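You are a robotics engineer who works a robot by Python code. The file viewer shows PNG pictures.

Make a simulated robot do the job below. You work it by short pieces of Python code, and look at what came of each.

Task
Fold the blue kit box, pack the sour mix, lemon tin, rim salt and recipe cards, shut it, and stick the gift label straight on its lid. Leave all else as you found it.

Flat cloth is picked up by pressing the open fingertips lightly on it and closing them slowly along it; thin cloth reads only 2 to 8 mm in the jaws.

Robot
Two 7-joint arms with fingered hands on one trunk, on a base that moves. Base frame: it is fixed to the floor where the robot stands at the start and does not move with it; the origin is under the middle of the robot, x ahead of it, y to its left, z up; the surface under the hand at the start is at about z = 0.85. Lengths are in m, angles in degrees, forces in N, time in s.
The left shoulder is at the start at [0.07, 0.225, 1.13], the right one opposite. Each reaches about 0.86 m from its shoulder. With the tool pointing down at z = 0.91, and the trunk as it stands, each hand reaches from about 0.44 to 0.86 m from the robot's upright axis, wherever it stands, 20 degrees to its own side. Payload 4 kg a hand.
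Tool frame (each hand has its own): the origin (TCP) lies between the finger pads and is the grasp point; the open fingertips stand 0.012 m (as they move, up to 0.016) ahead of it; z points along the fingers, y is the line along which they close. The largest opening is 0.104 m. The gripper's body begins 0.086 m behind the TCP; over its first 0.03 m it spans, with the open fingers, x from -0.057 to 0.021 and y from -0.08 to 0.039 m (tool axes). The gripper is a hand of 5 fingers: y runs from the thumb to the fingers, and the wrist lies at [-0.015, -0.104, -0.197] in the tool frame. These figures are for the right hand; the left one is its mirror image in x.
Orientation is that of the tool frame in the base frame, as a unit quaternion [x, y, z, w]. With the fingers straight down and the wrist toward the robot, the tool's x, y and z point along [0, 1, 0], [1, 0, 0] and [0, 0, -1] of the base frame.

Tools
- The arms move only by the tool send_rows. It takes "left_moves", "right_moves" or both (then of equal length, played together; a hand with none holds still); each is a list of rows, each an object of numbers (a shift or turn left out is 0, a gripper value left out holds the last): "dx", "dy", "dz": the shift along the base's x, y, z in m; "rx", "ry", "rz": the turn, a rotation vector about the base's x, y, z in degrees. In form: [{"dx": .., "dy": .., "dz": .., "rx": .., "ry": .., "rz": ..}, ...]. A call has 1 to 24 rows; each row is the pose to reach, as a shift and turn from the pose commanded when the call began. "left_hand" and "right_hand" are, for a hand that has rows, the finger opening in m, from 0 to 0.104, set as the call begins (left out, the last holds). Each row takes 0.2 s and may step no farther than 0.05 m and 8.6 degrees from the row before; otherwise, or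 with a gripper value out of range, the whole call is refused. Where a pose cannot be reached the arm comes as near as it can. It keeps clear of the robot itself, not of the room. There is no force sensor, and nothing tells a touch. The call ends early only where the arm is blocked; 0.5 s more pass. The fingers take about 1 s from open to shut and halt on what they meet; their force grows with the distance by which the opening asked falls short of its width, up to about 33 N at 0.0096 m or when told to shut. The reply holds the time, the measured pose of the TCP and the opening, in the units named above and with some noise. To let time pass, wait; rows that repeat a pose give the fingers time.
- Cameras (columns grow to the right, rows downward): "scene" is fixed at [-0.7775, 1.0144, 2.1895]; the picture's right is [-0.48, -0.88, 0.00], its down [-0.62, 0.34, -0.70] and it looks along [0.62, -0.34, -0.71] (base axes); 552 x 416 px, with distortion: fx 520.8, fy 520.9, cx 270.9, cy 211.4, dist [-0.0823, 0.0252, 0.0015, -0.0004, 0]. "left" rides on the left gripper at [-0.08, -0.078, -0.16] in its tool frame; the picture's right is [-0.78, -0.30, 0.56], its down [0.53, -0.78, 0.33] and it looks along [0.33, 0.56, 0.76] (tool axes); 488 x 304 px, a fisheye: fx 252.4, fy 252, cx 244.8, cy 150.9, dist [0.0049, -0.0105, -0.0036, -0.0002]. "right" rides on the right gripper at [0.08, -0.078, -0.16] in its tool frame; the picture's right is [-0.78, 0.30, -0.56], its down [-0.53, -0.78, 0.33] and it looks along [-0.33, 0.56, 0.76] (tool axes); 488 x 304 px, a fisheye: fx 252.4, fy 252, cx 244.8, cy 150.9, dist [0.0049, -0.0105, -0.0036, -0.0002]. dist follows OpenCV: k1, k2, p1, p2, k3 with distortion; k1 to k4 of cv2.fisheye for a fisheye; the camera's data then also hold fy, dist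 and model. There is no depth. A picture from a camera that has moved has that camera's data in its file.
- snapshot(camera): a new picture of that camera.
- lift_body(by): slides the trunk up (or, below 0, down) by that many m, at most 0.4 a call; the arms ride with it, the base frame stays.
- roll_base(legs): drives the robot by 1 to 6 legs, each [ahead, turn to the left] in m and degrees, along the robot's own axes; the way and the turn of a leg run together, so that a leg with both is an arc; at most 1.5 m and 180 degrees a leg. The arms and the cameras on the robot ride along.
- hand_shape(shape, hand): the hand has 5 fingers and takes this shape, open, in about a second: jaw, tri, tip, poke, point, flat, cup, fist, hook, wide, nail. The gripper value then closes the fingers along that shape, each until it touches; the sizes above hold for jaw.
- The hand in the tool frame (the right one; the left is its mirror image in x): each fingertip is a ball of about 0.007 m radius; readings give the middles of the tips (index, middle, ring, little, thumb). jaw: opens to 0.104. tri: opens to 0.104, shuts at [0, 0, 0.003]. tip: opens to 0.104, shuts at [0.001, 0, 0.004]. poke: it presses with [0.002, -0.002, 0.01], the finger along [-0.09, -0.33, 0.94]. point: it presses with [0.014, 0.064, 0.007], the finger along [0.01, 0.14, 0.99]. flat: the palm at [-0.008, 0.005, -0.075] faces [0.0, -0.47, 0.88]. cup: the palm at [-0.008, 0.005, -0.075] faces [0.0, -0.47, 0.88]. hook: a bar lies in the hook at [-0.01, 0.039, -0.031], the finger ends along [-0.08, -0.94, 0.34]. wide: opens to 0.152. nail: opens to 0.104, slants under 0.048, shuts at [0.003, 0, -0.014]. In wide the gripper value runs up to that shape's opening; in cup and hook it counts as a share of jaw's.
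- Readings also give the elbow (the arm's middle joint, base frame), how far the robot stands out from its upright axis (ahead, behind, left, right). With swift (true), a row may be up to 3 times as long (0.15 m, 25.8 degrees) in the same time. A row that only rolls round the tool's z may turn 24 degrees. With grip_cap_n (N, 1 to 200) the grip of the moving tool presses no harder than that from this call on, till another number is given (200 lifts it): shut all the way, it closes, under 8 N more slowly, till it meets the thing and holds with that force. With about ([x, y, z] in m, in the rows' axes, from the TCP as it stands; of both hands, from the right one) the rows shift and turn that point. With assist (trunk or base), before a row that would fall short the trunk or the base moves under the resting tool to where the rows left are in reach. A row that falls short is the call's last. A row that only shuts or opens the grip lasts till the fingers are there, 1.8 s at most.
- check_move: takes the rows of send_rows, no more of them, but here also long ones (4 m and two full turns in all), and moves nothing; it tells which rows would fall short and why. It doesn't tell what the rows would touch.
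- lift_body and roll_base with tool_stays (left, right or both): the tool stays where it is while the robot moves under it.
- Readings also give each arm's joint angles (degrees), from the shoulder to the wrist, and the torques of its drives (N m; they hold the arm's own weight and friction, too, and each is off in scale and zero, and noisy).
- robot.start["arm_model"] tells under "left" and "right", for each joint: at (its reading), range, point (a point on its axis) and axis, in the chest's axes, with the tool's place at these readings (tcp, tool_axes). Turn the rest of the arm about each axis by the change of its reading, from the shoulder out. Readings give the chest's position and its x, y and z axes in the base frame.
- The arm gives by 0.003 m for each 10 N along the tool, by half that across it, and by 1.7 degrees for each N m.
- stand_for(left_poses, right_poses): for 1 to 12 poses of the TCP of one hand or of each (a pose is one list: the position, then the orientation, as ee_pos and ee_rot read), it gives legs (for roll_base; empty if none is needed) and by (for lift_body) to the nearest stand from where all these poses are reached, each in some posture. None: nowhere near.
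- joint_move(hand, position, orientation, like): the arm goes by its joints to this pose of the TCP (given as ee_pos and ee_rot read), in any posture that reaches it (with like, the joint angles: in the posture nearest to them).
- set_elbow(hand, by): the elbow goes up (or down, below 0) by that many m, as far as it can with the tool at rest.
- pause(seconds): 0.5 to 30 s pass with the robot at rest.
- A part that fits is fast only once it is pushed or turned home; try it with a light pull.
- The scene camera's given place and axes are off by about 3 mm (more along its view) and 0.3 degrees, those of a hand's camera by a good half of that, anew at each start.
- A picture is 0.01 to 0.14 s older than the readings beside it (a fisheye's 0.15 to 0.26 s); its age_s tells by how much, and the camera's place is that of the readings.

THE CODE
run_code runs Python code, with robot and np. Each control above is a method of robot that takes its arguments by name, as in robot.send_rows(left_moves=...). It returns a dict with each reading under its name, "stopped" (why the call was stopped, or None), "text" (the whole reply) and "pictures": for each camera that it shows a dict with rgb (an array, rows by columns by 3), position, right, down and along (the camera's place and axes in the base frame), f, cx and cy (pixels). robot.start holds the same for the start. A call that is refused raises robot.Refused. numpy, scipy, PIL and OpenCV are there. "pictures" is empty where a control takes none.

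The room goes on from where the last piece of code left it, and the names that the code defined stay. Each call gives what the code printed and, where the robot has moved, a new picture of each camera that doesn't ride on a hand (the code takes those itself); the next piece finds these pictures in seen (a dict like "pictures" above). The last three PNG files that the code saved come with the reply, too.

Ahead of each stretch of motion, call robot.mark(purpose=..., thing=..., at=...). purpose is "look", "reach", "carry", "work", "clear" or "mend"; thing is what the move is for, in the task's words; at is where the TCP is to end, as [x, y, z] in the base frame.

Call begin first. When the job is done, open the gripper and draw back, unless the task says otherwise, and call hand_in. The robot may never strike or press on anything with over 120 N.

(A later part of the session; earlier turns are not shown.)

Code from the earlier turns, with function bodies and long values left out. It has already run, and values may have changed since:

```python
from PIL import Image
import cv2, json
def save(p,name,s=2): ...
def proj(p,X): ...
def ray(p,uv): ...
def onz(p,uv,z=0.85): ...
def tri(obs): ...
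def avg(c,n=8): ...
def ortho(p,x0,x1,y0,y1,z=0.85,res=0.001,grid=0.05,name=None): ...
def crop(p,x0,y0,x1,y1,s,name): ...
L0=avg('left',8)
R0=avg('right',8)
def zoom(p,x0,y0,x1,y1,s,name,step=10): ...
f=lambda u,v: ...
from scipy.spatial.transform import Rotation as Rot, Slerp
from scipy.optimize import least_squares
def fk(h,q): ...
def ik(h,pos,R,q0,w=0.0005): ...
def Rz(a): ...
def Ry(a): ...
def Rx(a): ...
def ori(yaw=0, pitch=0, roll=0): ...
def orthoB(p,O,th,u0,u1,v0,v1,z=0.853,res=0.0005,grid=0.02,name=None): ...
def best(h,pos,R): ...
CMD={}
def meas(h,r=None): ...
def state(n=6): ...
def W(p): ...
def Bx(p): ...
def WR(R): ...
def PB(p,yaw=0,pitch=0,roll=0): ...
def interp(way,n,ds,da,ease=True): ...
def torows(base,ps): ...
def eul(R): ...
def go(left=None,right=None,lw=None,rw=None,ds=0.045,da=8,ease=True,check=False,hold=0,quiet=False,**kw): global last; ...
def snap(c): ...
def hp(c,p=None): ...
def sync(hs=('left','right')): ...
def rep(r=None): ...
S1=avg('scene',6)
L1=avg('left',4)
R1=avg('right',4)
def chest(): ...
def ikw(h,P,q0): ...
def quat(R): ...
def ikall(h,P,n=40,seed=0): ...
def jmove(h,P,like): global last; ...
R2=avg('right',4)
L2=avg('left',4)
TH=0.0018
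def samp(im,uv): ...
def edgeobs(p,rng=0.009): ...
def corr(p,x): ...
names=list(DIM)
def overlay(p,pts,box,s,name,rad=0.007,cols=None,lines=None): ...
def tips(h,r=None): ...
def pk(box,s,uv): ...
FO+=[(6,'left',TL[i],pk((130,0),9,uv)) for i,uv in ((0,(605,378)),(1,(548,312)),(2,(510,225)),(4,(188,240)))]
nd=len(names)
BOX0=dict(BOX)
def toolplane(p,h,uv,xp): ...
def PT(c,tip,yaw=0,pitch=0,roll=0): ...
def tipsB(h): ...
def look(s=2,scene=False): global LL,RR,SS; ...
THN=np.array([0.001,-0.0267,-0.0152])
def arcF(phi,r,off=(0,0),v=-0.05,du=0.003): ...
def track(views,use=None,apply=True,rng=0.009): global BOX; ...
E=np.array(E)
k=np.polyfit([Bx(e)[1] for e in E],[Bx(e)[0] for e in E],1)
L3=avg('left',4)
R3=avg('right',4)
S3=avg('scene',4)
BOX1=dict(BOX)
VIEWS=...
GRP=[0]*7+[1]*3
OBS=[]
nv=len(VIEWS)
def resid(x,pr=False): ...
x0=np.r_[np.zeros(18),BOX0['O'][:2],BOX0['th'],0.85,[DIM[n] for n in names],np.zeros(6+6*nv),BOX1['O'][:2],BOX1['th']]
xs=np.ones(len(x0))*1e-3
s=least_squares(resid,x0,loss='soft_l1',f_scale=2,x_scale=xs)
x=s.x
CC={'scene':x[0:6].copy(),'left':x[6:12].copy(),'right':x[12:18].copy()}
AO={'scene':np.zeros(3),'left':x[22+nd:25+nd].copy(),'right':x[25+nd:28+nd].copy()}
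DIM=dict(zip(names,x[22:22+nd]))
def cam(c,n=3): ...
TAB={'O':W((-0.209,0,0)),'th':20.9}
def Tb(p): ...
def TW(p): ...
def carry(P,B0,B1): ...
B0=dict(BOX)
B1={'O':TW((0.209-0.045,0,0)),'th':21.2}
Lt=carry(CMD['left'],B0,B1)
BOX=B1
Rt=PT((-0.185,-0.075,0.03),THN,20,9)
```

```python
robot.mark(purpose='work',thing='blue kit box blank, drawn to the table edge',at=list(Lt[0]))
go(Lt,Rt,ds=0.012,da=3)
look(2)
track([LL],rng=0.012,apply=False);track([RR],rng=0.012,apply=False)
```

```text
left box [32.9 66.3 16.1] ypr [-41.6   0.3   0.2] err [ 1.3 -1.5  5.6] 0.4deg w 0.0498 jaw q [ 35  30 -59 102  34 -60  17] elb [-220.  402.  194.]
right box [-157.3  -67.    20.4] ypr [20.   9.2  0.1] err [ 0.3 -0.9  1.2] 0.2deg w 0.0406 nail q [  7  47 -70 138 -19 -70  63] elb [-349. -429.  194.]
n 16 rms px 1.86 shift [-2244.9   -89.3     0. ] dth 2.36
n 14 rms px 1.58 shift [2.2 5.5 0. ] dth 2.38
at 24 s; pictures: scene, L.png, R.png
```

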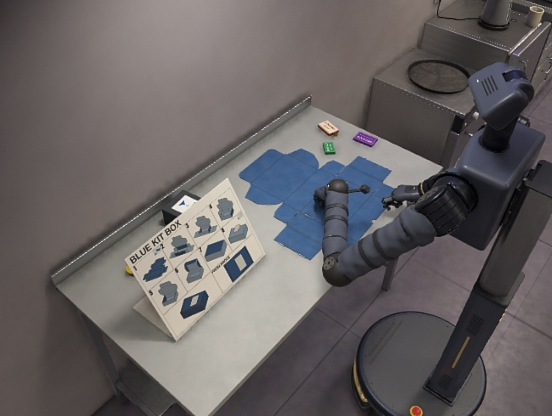

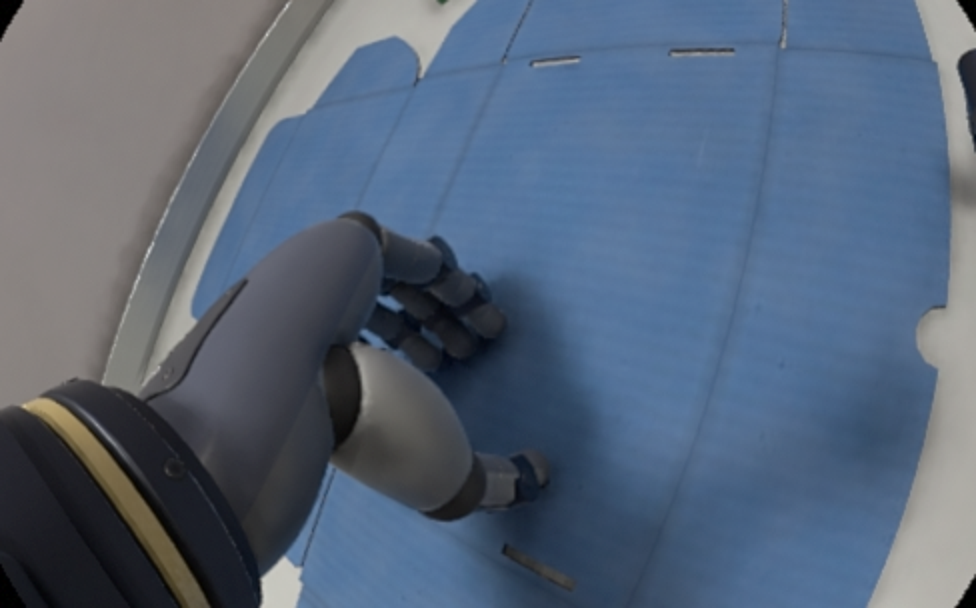

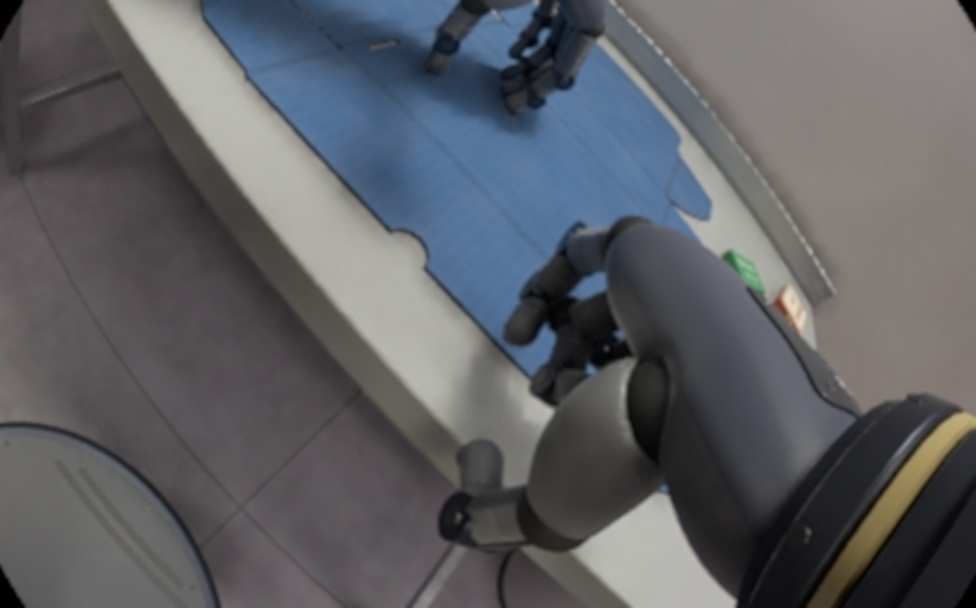

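```python
BOX=B0
track([LL,RR]);B0=dict(BOX)
robot.mark(purpose='mend',thing='blue kit box blank, pads on it',at=list(W((0.02,0.08,-0.006))))
p0,R0_=CMD['left']
go([(p0+[0,0,0.012],R0_),PB((0.02,0.08,0.03),-65,0)],None,lw=0.104,ds=0.025)
last=robot.hand_shape(shape='wide',hand='left');print(last['left_fingertips'],last['left_width'])
look(2)
```

```text
n 89 rms px 1.15 shift [-3.  -3.9  0. ] dth -0.09
left box [19.8 78.8 30.2] ypr [-64.9   0.3   0. ] err [-0.2 -1.2  0.2] 0.3deg w 0.1032 jaw q [ 45  33 -62  94  62 -55 -15] elb [-210.  420.  231.]
right box [-202.2  -64.6   20.2] ypr [17.5  9.2  0.1] err [ 0.3 -1.   1.1] 0.2deg w 0.0406 nail q [  7  47 -70 138 -19 -70  63] elb [-410. -417.  194.]
[[-0.0062, 0.0811, -0.0133], [0.0109, 0.0808, -0.0122], [0.0278, 0.0804, -0.0131], [0.0441, 0.0716, -0.0311], [-0.0013, -0.0828, -0.0144]] 0.1494
at 27 s; pictures: scene, L.png, R.png
```

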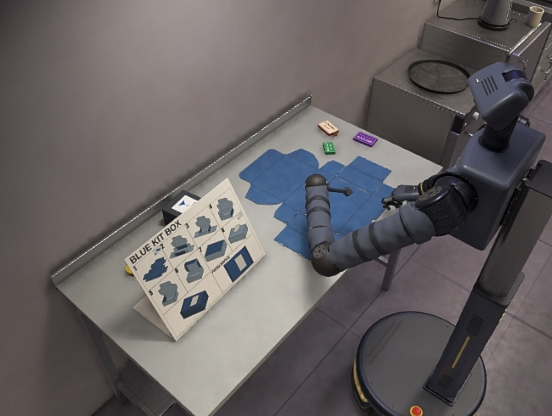

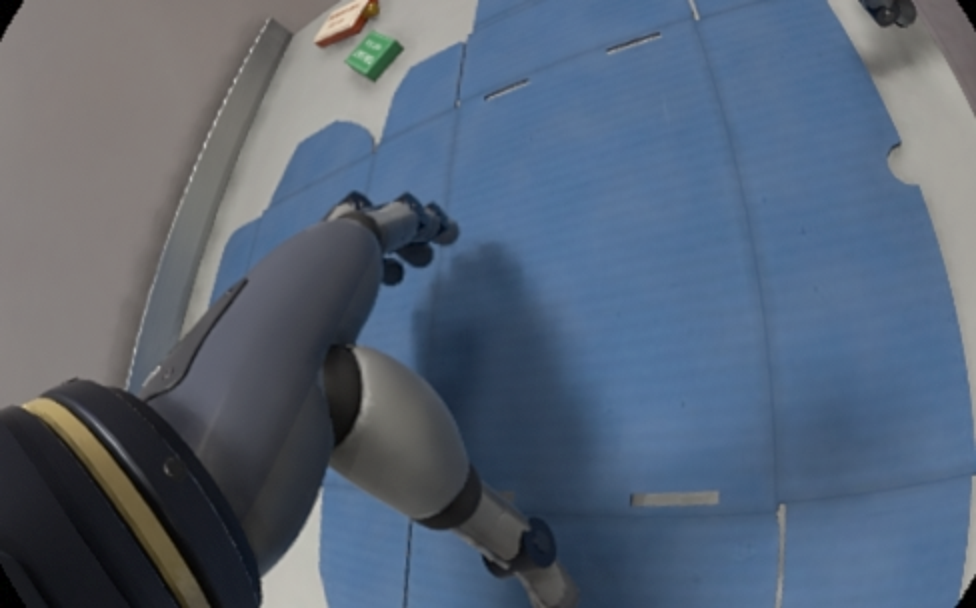

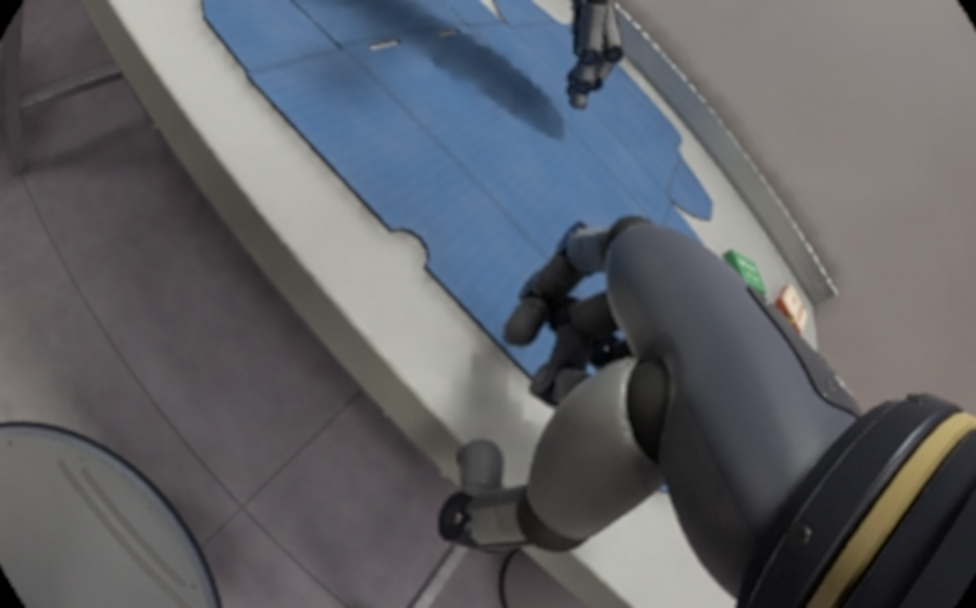

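```python
track([LL]);B0=dict(BOX)
Ld=PB((0.02,0.08,-0.006),-65,0)
go(Ld,None,ds=0.012);print(tipsB('left'))
B1={'O':TW((0.209-0.045,0,0)),'th':21.2}
Lt=carry(Ld,B0,B1)
robot.mark(purpose='work',thing='blue kit box blank, drawn to the table edge',at=list(Lt[0]))
go(Lt,None,ds=0.012,da=3)
BOX=B1
look(2);track([LL],rng=0.012,apply=False)
```

```text
n 56 rms px 0.32 shift [1.7 1.5 0. ] dth 0.15
left box [20.1 79.9 -4.3] ypr [-65.    0.5   0. ] err [ 0.1 -0.1  1.7] 0.5deg w 0.1519 wide q [ 42  32 -63  89  62 -51 -19] elb [-218.  412.  219.]
right box [-204.3  -65.4   20.4] ypr [17.4  9.2  0.1] err [ 0.1 -0.9  1.2] 0.2deg w 0.0406 nail q [  7  47 -70 138 -19 -70  63] elb [-412. -418.  194.]
[[ 49.3   3.8  11.8]
 [ 64.3   9.1  10.7]
 [ 81.2  15.9  13.1]
 [ 93.6  31.1  31.5]
 [-15.9 156.6   9.9]]
left box [-17.8  72.4  -4.8] ypr [-67.6   0.5   0.2] err [ 2.4 -0.9  1.2] 0.5deg w 0.1519 wide q [ 39  34 -64  96  58 -51 -15] elb [-234.  424.  215.]
right box [-204.1  -65.4   20.1] ypr [17.4  9.2  0.1] err [ 0.3 -0.9  1. ] 0.2deg w 0.0406 nail q [  7  47 -70 138 -19 -70  63] elb [-412. -418.  194.]
n 19 rms px 1.52 shift [8.7 5.3 0. ] dth 2.83
at 29 s; pictures: scene, L.png, R.png
```

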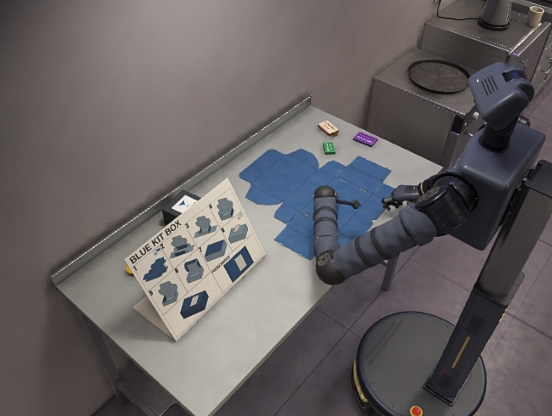

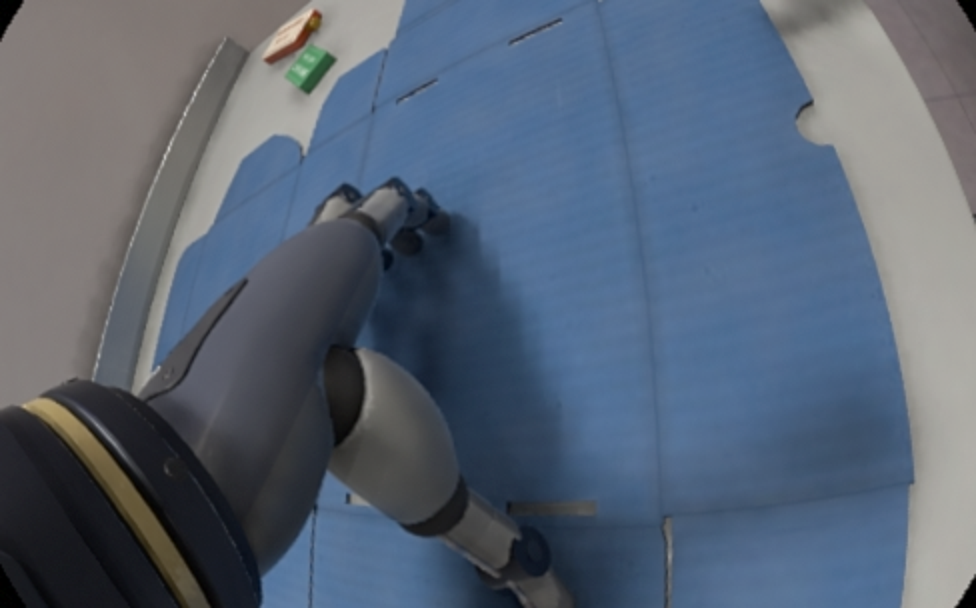

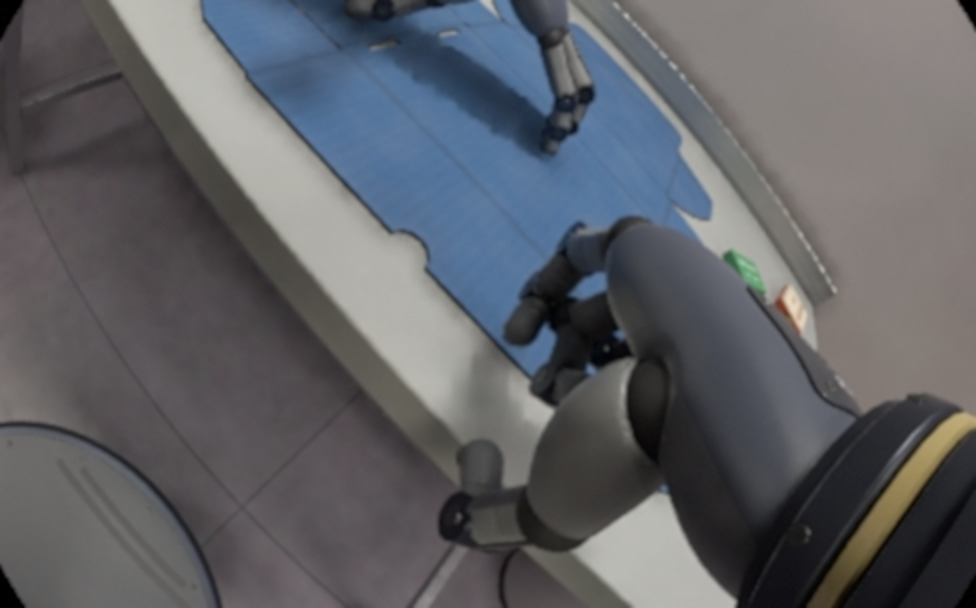

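```python
BOX=B0
track([LL]);B0=dict(BOX)
IXR=np.array([0.0017,0.0272,-0.0135]);IXL=IXR*[-1,1,1]
robot.mark(purpose='mend',thing='blue kit box blank, rear edges of the side flaps',at=list(PT((0.095,0.24,0.008),IXL,-10,-4)[0]))
p0,R0_=CMD['left']
go([(p0+[0,0,0.02],R0_),PT((0.095,0.24,0.04),IXL,-15,-4)],[PT((-0.12,-0.12,0.06),IXR,15,5),PT((0.095,-0.24,0.04),IXR,15,-4)],lw=0.104)
last=robot.hand_shape(shape='nail',hand='left')
go(PT((0.095,0.24,0.02),IXL,-15,-4),PT((0.095,-0.24,0.02),IXR,15,-4),lw=0.04,ds=0.008)
print(last['left_fingertips'],last['right_fingertips']);print(tipsB('left')[[0,4]],tipsB('right')[[0,4]])
look(2)
```

```text
n 56 rms px 0.45 shift [ 0.4 -0.6  0. ] dth 0.14
left box [ 68.7 250.8  29.9] ypr [-14.9  -4.1  -0.2] err [0.4 1.9 1.5] 0.3deg w 0.1036 wide q [ 36  44 -49  96  39 -62  29] elb [-261.  476.  236.]
right box [  67.3 -248.1   29.8] ypr [15.4 -3.9  0. ] err [-1.   0.8  1.3] 0.4deg w 0.0406 nail q [ 44  49 -58  90  51 -52  20] elb [-287. -434.  275.]
left box [ 68.9 248.3  10.3] ypr [-14.9  -4.   -0.1] err [ 0.6 -0.6  1.9] 0.1deg w 0.0463 nail q [ 34  43 -49  94  38 -59  28] elb [-263.  471.  231.]
right box [  69.8 -248.4    8.4] ypr [15.3 -3.8  0. ] err [ 1.5  0.5 -0.1] 0.3deg w 0.0406 nail q [ 43  48 -59  87  50 -50  20] elb [-288. -428.  268.]
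[[-0.0016, 0.0258, -0.0155], [0.0082, -0.0036, -0.0473], [0.0246, -0.0073, -0.0551], [0.0368, -0.0074, -0.0625], [-0.0016, -0.0296, -0.0125]] [[0.0017, 0.0272, -0.0135], [-0.0094, -0.0036, -0.0472], [-0.025, -0.0068, -0.0548], [-0.0357, -0.008, -0.0613], [0.0015, -0.0277, -0.0151]]
[[ 94.4 239.8  24. ]
 [ 40.8 254.1  24.9]] [[  96.4 -239.4   20. ]
 [  43.7 -254.    25.3]]
at 34 s; pictures: scene, L.png, R.png
```

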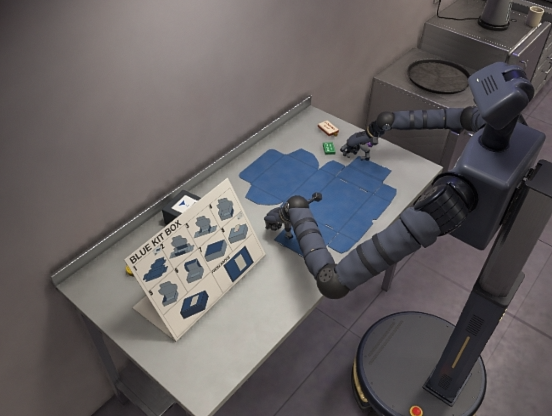

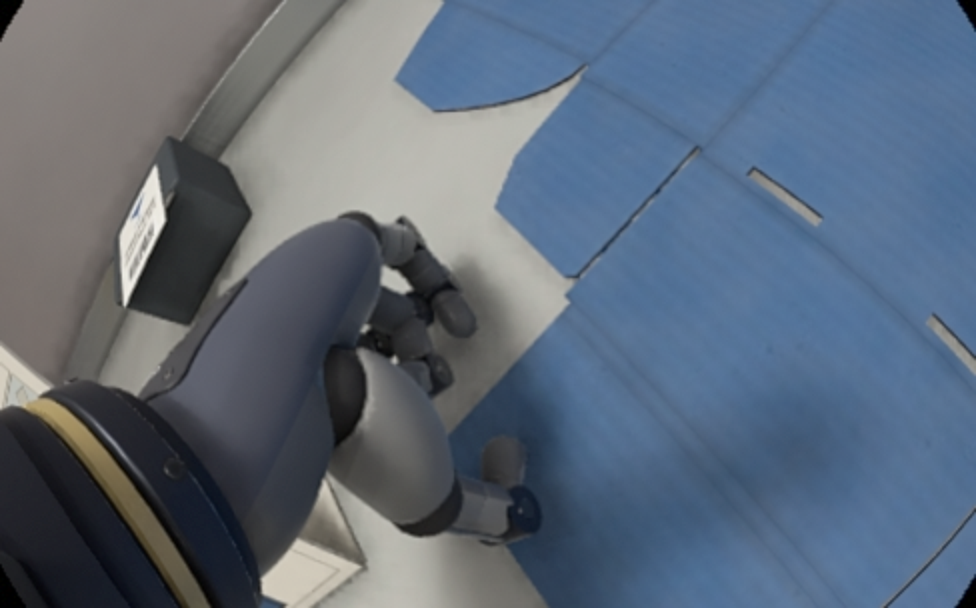

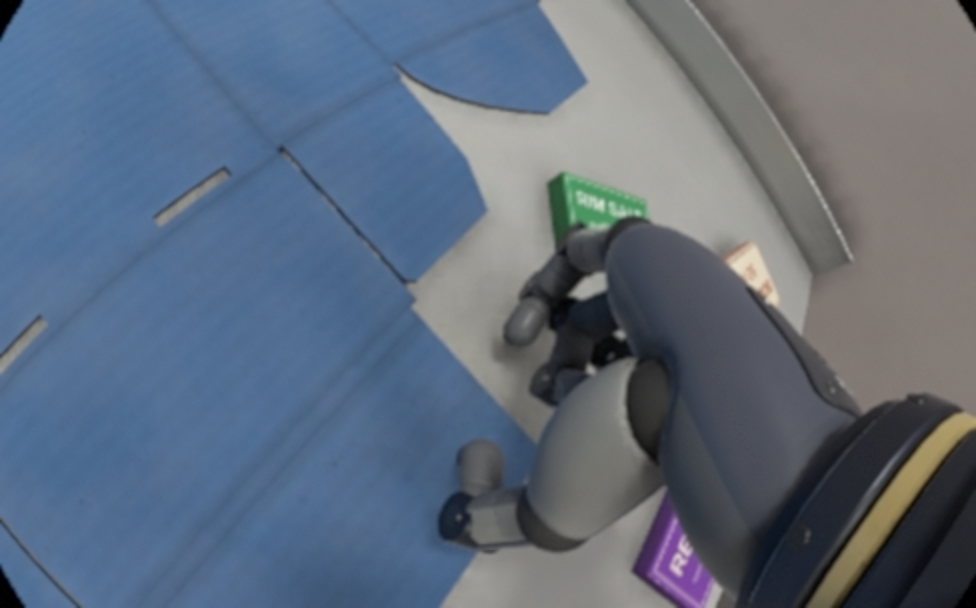

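```python
go(PT((0.092,0.24,0.0075),IXL,-15,-7),PT((0.092,-0.24,0.0065),IXR,15,-7),ds=0.006)
print(tipsB('left')[[0,4]],tipsB('right')[[0,4]])
B1={'O':TW((0.209-0.04,0,0)),'th':21.0}
BOX=B1
Lt=PT((0.082,0.24,0.0075),IXL,-15,-7);Rt=PT((0.082,-0.24,0.0065),IXR,15,-7)
robot.mark(purpose='work',thing='blue kit box blank, drawn to the table edge',at=list(Rt[0]))
go(Lt,Rt,ds=0.008)
print(tipsB('left')[[0,4]],tipsB('right')[[0,4]])
look(2);track([LL,RR],rng=0.012,apply=False)
```

```text
left box [ 65.1 247.   -1.9] ypr [-14.9  -6.6   0.1] err [ 0.3 -2.1  0.7] 0.4deg w 0.0401 nail q [ 35  42 -50  92  38 -61  28] elb [-259.  464.  228.]
right box [  66.7 -250.1   -2.9] ypr [15.2 -6.9 -0.2] err [ 1.9 -1.1  0.7] 0.4deg w 0.0406 nail q [ 43  46 -60  85  51 -52  18] elb [-281. -419.  264.]
[[ 92.  237.9   9.1]
 [ 38.9 251.9  16. ]] [[  93.8 -240.9    7.2]
 [  41.5 -255.4   15.4]]
left box [ 54.8 247.9  -3.5] ypr [-15.   -7.2   0.1] err [ 0.1 -1.2 -0.9] 0.2deg w 0.0402 nail q [ 32  45 -52  99  38 -61  30] elb [-264.  471.  229.]
right box [  54.9 -248.3   -3.4] ypr [15.1 -6.9 -0.1] err [0.1 0.7 0.2] 0.2deg w 0.0404 nail q [ 37  55 -60  99  45 -52  31] elb [-262. -461.  277.]
[[ 81.8 238.7   7.1]
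 [ 28.9 252.7  14.6]] [[  82.  -240.     7.2]
 [  29.7 -253.5   14.9]]
n 33 rms px 0.56 shift [-1.4  5.6  0. ] dth 0.07
at 38 s; pictures: scene, L.png, R.png
```

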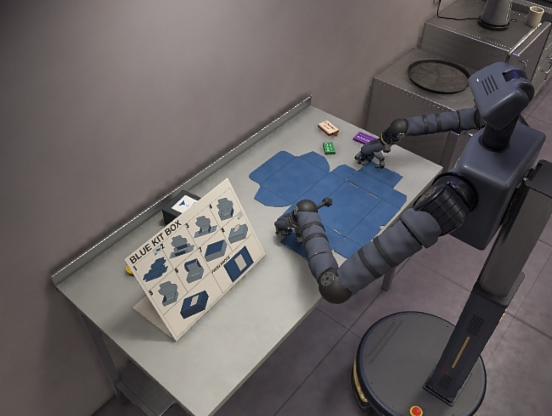

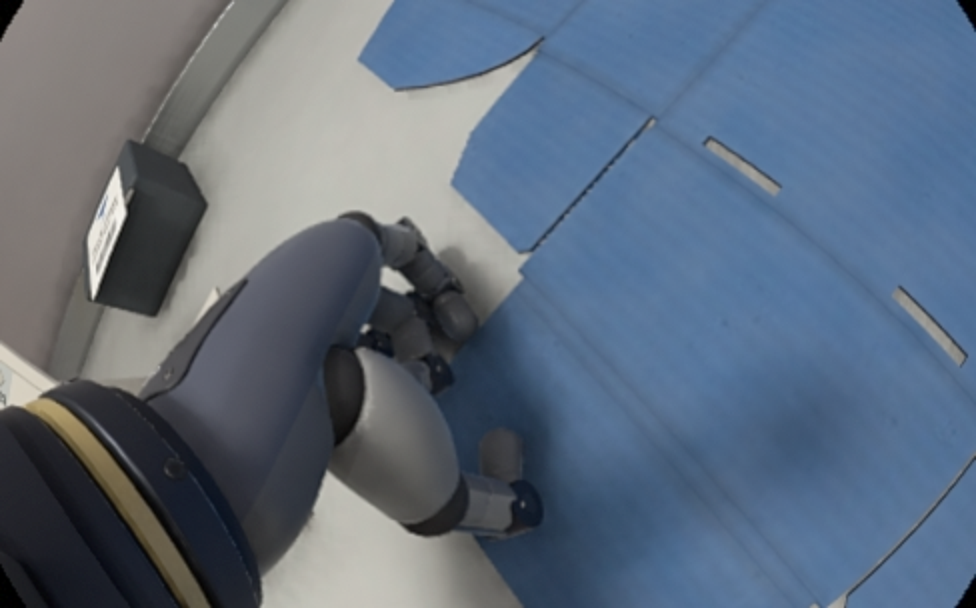

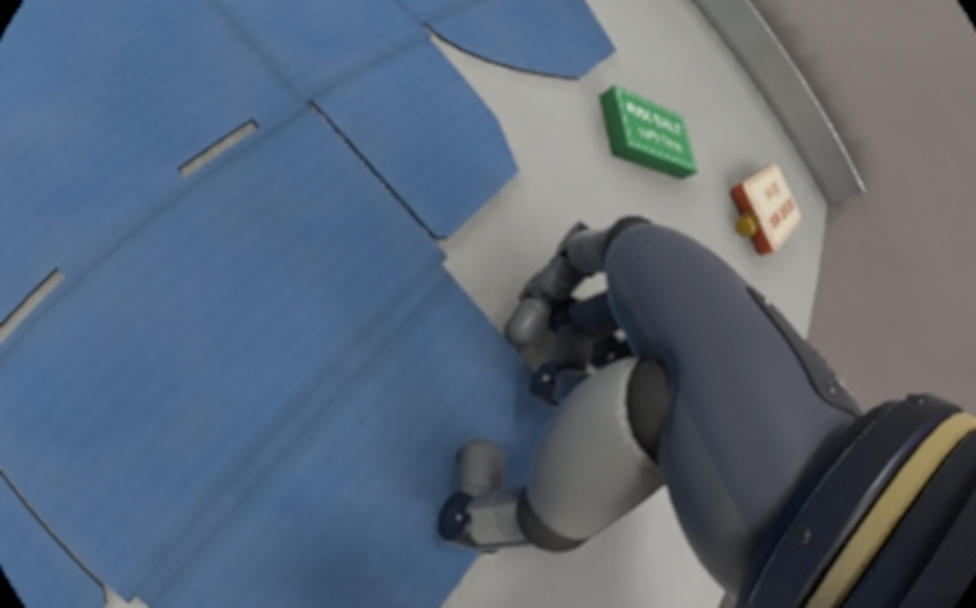

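```python
track([LL,RR],rng=0.012);B0=dict(BOX)
B1={'O':TW((0.040,Tb(B0['O'])[1],0)),'th':21.0}
Lt=carry(CMD['left'],B0,B1);Rt=carry(CMD['right'],B0,B1)
BOX=B1
robot.mark(purpose='work',thing='blue kit box blank, drawn to the table edge',at=list(Rt[0]))
go(Lt,Rt,ds=0.012)
print(tipsB('left')[[0,4]],tipsB('right')[[0,4]])
look(2);track([LL,RR],rng=0.012,apply=False)
print('robot',Bx([*last['robot x, y, heading'][:2],0.85]),last['robot x, y, heading'],last['chest position'])
```

```text
n 33 rms px 0.56 shift [-1.4  5.6  0. ] dth 0.07
left box [ 57.8 243.5  -2.9] ypr [-15.   -7.1   0.2] err [ 1.3  0.1 -0.3] 0.3deg w 0.0401 nail q [ 16  58 -50 123  26 -61  44] elb [-211.  513.  253.]
right box [  56.1 -254.8   -2.3] ypr [15.1 -6.9  0. ] err [ 0.3 -0.1  1.3] 0.2deg w 0.0406 nail q [ 20  70 -59 122  29 -50  49] elb [-207. -511.  312.]
[[ 85.  235.3   7.5]
 [ 31.8 248.3  15.2]] [[  83.3 -246.5    8.3]
 [  30.9 -260.1   16.1]]
n 35 rms px 0.84 shift [1.3 1.4 0. ] dth 0.1
robot [-0.3389  0.0184  0.    ] [-0.1678, -0.03, 21.7] [-0.1668, -0.0318, 1.2804]
at 41 s; pictures: scene, L.png, R.png
```

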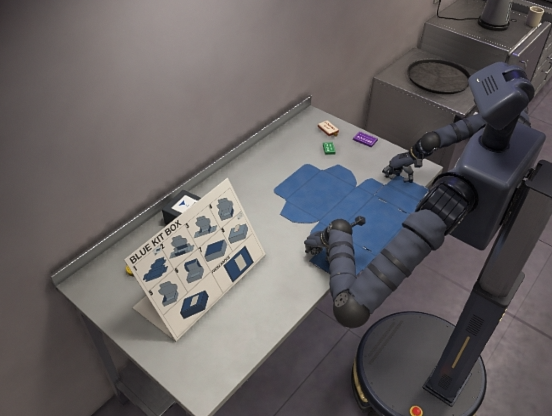

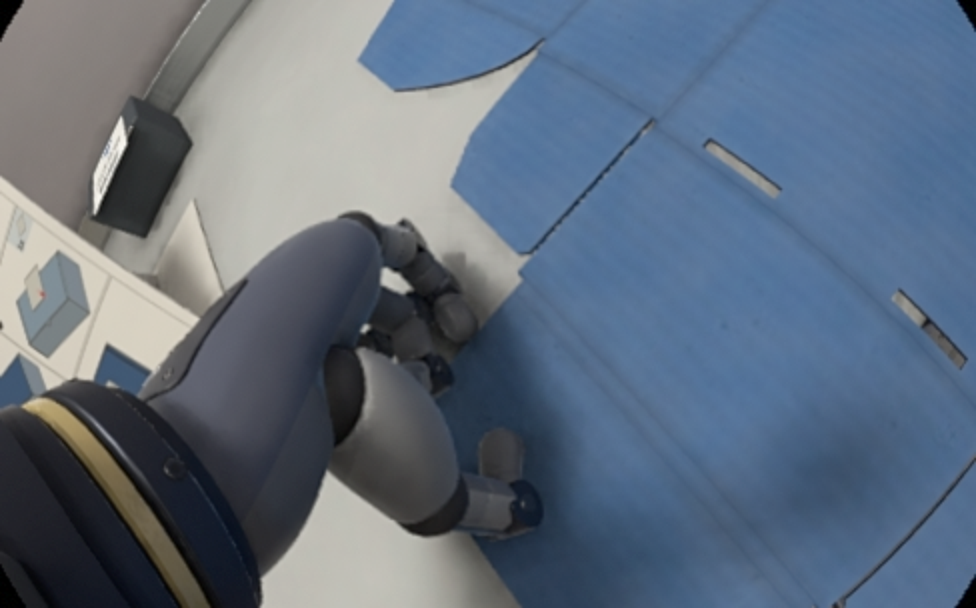

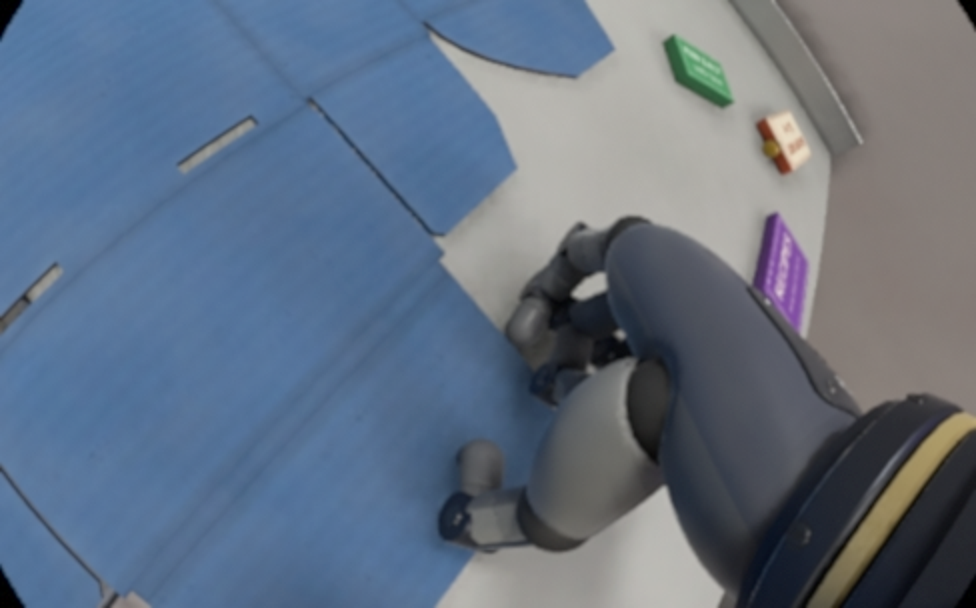

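```python
track([LL,RR],rng=0.008)
zoom(LL,0,80,110,220,7,'a.png')
robot.mark(purpose='reach',thing='blue kit box front wall',at=list(PT((-0.18,-0.075,-0.015),THN,20,9)[0]))
pl,Rl=CMD['left'];pr,Rr=CMD['right']
go([(pl+W((0.008,0,0.02))-W((0,0,0)),Rl),PB((0.16,0.075,0.045),-45,0)],[(pr+W((0.008,0,0.02))-W((0,0,0)),Rr),PT((-0.055,-0.08,0.045),THN,20,9)])
last=robot.roll_base(legs=[[-0.13,0]]);print(last['stopped']);sync();rep()
look(2);track([LL,RR],rng=0.008,apply=False,use=['cf','cb','cs','cl','dust','tuck','ct','inner'])
```

```text
n 36 rms px 0.78 shift [1.3 1.3 0. ] dth 0.11
left box [159.4  74.5  44.1] ypr [-45.1  -0.   -0.1] err [-0.6 -0.5 -0.9] 0.1deg w 0.0411 nail q [ 39  33 -59 105  42 -61  13] elb [-86. 408. 214.]
right box [-28.3 -70.2  34.2] ypr [19.8  8.6 -0. ] err [-0.6  0.9  0.1] 0.5deg w 0.0408 nail q [ 10  46 -70 139 -16 -74  62] elb [-218. -430.  192.]
None
left box [31.6 73.9 45.6] ypr [-45.    0.1  -0. ] err [0. 0. 0.] 0.0deg w 0.0411 nail q [ 39  33 -59 105  42 -61  13] elb [-215.  408.  213.]
right box [-156.4  -72.1   33.9] ypr [19.8  8.9 -0. ] err [0. 0. 0.] 0.0deg w 0.0408 nail q [  9  46 -70 139 -16 -73  62] elb [-351. -434.  191.]
n 55 rms px 1.02 shift [2.4 1.6 0. ] dth -0.16
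at 44 s; pictures: scene, a.png, L.png, R.png
```

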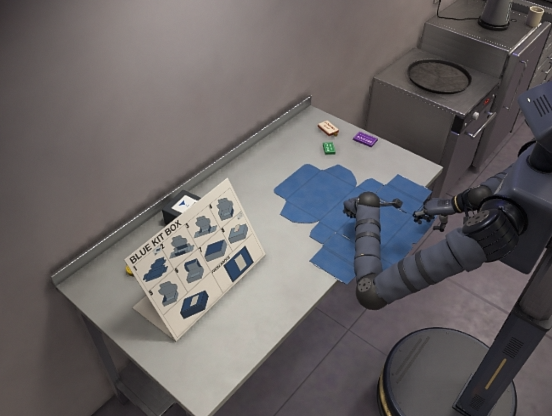

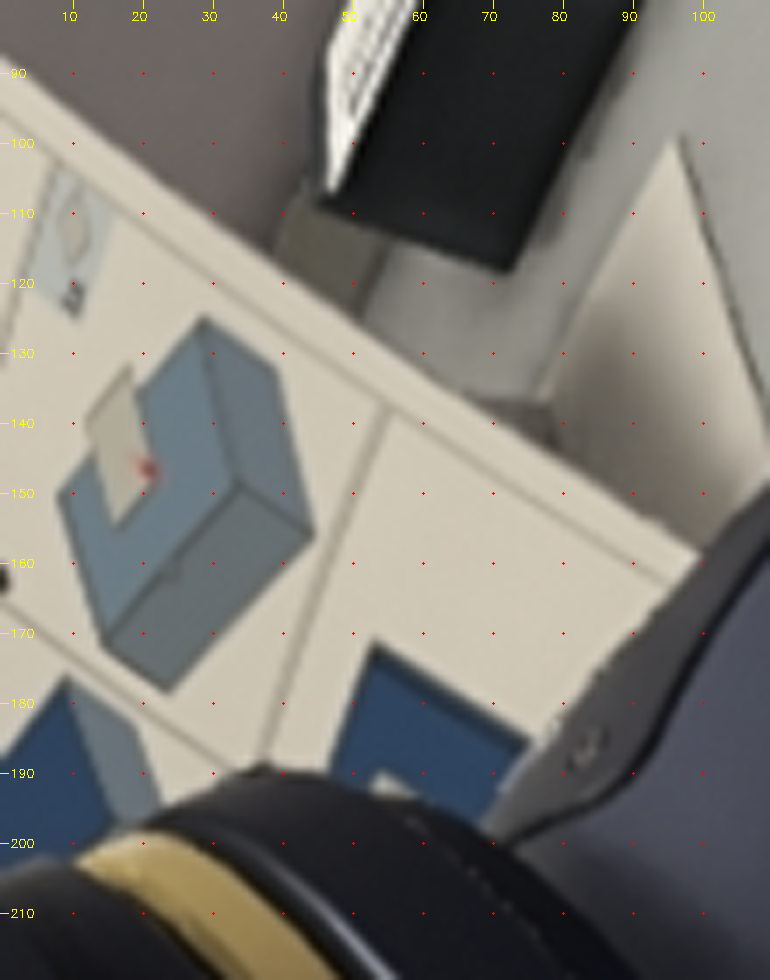

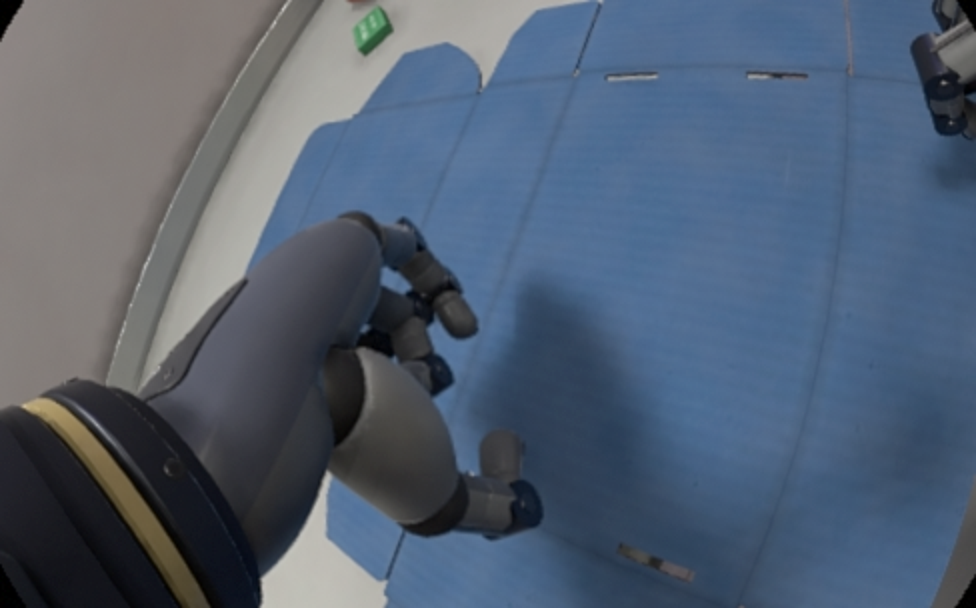

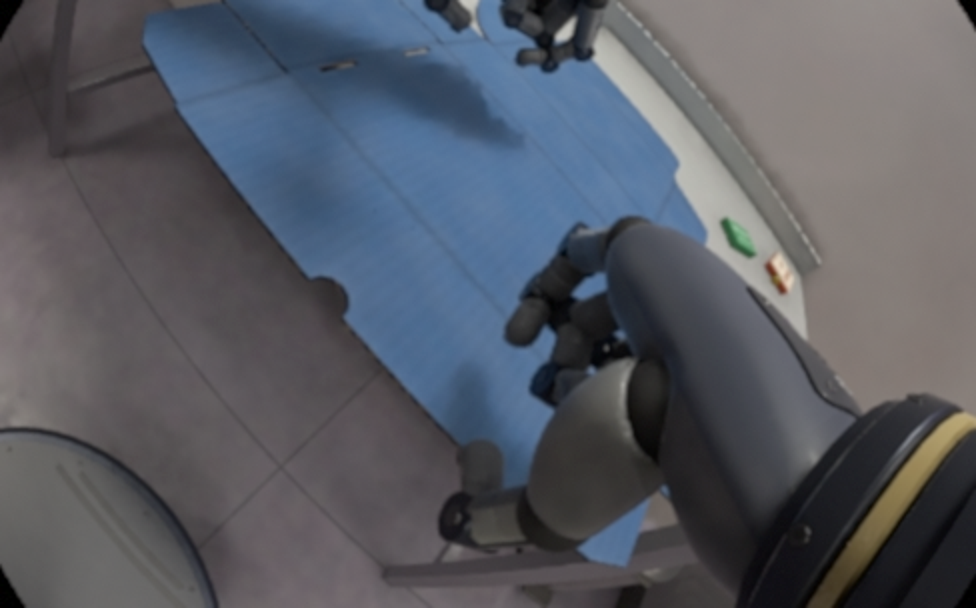

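```python
BOX['O']=W((0.001,0.001,0))
THN=np.array([0.0013,-0.0277,-0.0151])
def wallF(phi,r,off,v):
    a=np.radians(phi);return np.array([-0.0812-r*np.cos(a)-off*np.sin(a),v,0.001+r*np.sin(a)-off*np.cos(a)])
Lh=PB((0.035,0.075,-0.008),-45,0)
Rw=[PT((-0.182,-0.085,0.01),THN,25,26),PT((-0.177,-0.085,-0.013),THN,25,32),PT((-0.148,-0.08,-0.012),THN,25,32)]
go([PB((0.035,0.075,0.01),-45,0),Lh],Rw,ds=0.02,da=5,check=True)
robot.mark(purpose='reach',thing='blue kit box front wall',at=list(Rw[-1][0]))
go([PB((0.035,0.075,0.01),-45,0),Lh],Rw,ds=0.02,da=5)
print(tipsB('left')[[0,4]],tipsB('right')[[0,4]])
arc=[PT(wallF(p,0.066,0.009,-0.08),THN,25,32-32*min(p,100)/100) for p in range(0,121,10)]
go(None,arc,ds=0.015,da=5,check=True)
look(2)
```

```text
8 rows; every row is in reach
left fingertips at the last pose, as now bent (base frame): [[0.186, 0.146, 0.855], [0.161, 0.168, 0.888], [0.165, 0.184, 0.896], [0.168, 0.194, 0.902], [0.135, 0.169, 0.856]]
right fingertips at the last pose, as now bent (base frame): [[0.079, -0.017, 0.866], [0.056, -0.056, 0.878], [0.063, -0.072, 0.883], [0.067, -0.083, 0.888], [0.046, -0.051, 0.838]]
left box [34.4 72.9 -5.1] ypr [-45.1   0.4   0. ] err [-0.6 -2.1  2.9] 0.5deg w 0.041 nail q [ 36  32 -60  98  40 -54  10] elb [-223.  398.  202.]
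right box [-119.7  -66.8  -11.2] ypr [24.9 32.   0.1] err [-0.8  1.1 -1.1] 0.2deg w 0.0408 nail q [  0  48 -68 121 -57 -44  89] elb [-389. -443.  196.]
[[52.3 53.2  9.8]
 [12.8 91.7  9.3]] [[-106.1  -59.4   14.8]
 [-148.9  -78.7  -13.1]]
11 rows; every row is in reach
right fingertips at the last pose, as now bent (base frame): [[0.17, 0.021, 0.912], [0.156, -0.008, 0.945], [0.165, -0.021, 0.953], [0.172, -0.03, 0.96], [0.132, -0.018, 0.913]]
at 46 s; pictures: scene, L.png, R.png
```

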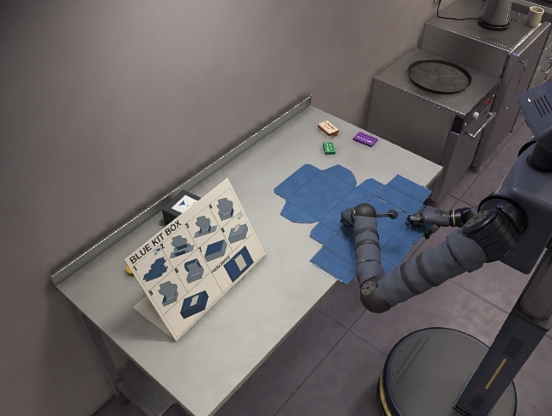

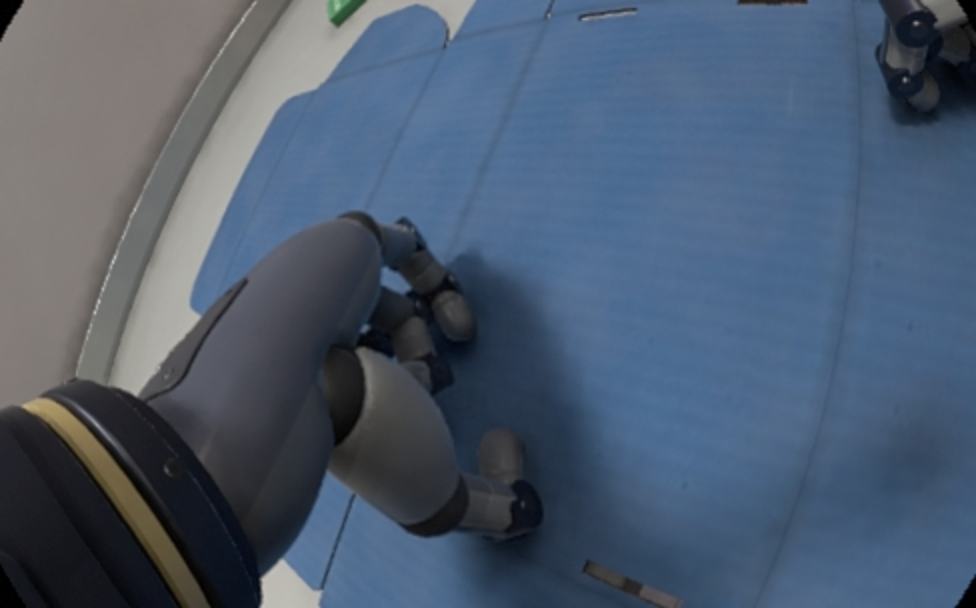

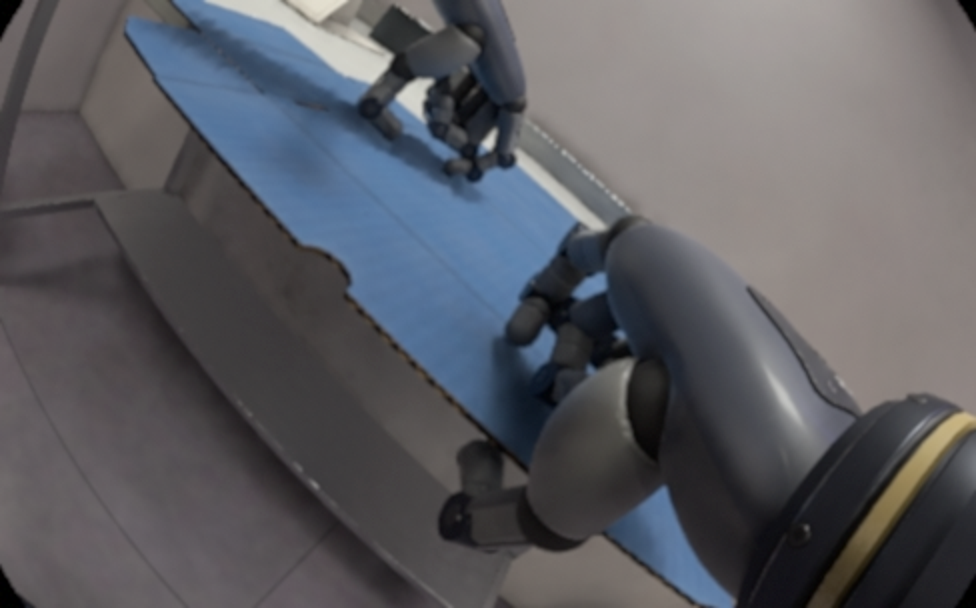

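```python
def hingeT(p,ax,a):
    T=np.eye(4);R=Rot.from_rotvec(np.array(ax,float)*np.radians(a)).as_matrix();T[:3,:3]=R;T[:3,3]=np.array(p)-R@np.array(p);return T
ANG=dict(F=0,B=0,Lid=0,T=0,eFL=0,eFR=0,eBL=0,eBR=0,SL=0,SR=0,IL=0,IR=0,dL=0,dR=0,tilt=0)
def panels(A):
    z=0.001;P={}
    T0=hingeT((Bx(TAB['O'])[0],0,0),(0,-1,0),A.get('tilt',0))
    TF=T0@hingeT((-0.0812,0,z),(0,1,0),A['F']);TB=T0@hingeT((0.0812,0,z),(0,-1,0),A['B']);TL=TB@hingeT((0.159,0,z),(0,-1,0),A['Lid']);TT=TL@hingeT((0.318,0,z),(0,-1,0),A['T'])
    P['base']=(T0,[(-.0812,-.1252),(-.0812,.1252),(.0812,.1252),(.0812,-.1252)])
    P['F']=(TF,[(-.0812,-.1223),(-.0812,.1223),(-.160,.1223),(-.160,.01),(-.149,0),(-.160,-.01),(-.160,-.1223)])
    P['B']=(TB,[(.0812,-.1223),(.0812,.1223),(.159,.1223),(.159,-.1223)])
    P['Lid']=(TL,[(.159,-.114),(.159,.114),(.318,.114),(.318,-.114)])
    P['T']=(TT,[(.318,-.1095),(.318,.1095),(.372,.1095),(.385,.104),(.39,.091),(.39,-.091),(.385,-.104),(.372,-.1095)])
    for s,m in (('L',1),('R',-1)):
        P['eF'+s]=(TF@hingeT((0,m*.1223,z),(m,0,0),A['eF'+s]),[(-.0845,m*.1223),(-.0845,m*.196),(-.088,m*.1993),(-.141,m*.1993),(-.153,m*.175),(-.157,m*.1223)])
        P['eB'+s]=(TB@hingeT((0,m*.1223,z),(m,0,0),A['eB'+s]),[(.0845,m*.1223),(.0845,m*.196),(.088,m*.1993),(.141,m*.1993),(.153,m*.175),(.157,m*.1223)])
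        TS=T0@hingeT((0,m*.1252,z),(m,0,0),A['S'+s]);P['S'+s]=(TS,[(-.0812,m*.1252),(-.0812,m*.203),(.0812,m*.203),(.0812,m*.1252)])
        TI=TS@hingeT((0,m*.203,z),(m,0,0),A['I'+s]/2)@hingeT((0,m*.209,z),(m,0,0),A['I'+s]/2);P['I'+s]=(TI,[(-.079,m*.209),(-.076,m*.286),(.076,m*.286),(.079,m*.209)])
        P['d'+s]=(TL@hingeT((0,m*.114,z),(m,0,0),A['d'+s]),[(.161,m*.114),(.168,m*.137),(.185,m*.157),(.227,m*.183),(.287,m*.183),(.309,m*.116)])
    return {k:np.array([(T@[a,b,z,1])[:3] for a,b in pts]) for k,(T,pts) in P.items()}
def draw(p,A,name,keys=None,s=2,box=None,gam=0.8):
    x0,y0,x1,y1=box or (0,0,p['rgb'].shape[1],p['rgb'].shape[0])
    im=np.clip(255*(p['rgb'][y0:y1,x0:x1]/255.)**gam,0,255).astype(np.uint8)
    im=np.ascontiguousarray(cv2.resize(im,None,fx=s,fy=s,interpolation=cv2.INTER_CUBIC));ov=im.copy()
    for k,pts in panels(A).items():
        if keys and k not in keys: continue
        for a,b in zip(pts,np.roll(pts,-1,0)):
            X=np.array([W(a+(b-a)*t) for t in np.linspace(0,1,10)]);uv=(proj(p,X)-[x0,y0]+.5)*s
            if np.abs(uv).max()>5000: continue
            cv2.polylines(ov,[np.round(uv*8).astype(np.int32)],False,(255,60,0),1,cv2.LINE_AA,3)
    Image.fromarray(cv2.addWeighted(im,0.4,ov,0.6,0)).save(name)
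def show(keys=None,scene=True,s=2):
    global LL,RR,SS
    LL=cam('left');RR=cam('right');draw(LL,ANG,'L.png',keys,s);draw(RR,ANG,'R.png',keys,s)
    if scene: SS=cam('scene');draw(SS,ANG,'S.png',keys,5,(260,120,460,300))
robot.mark(purpose='work',thing='blue kit box front wall',at=list(arc[-1][0]))
go(None,arc,ds=0.012,da=5)
print(tipsB('right')[[0,4]],last['right_joint torques'])
ANG['F']=120;show(['F','eFL','eFR','base'])
```

```text
left box [35.5 72.3 -3.8] ypr [-45.    0.6   0.2] err [ 0.5 -2.7  4.2] 0.6deg w 0.0406 nail q [ 36  32 -60  98  40 -54  10] elb [-223.  398.  202.]
right box [-33.5 -69.   50. ] ypr [25.1  0.3  0. ] err [-3.2  0.5  2.4] 0.3deg w 0.0408 nail q [ 35  41 -66 123  22 -71  48] elb [-242. -415.  223.]
[[ -9.7 -56.7  64. ]
 [-60.  -78.   65.1]] [11.95, 3.53, 8.33, 2.68, -0.89, 0.64, 0.23]
at 49 s; pictures: scene, L.png, R.png, S.png
```

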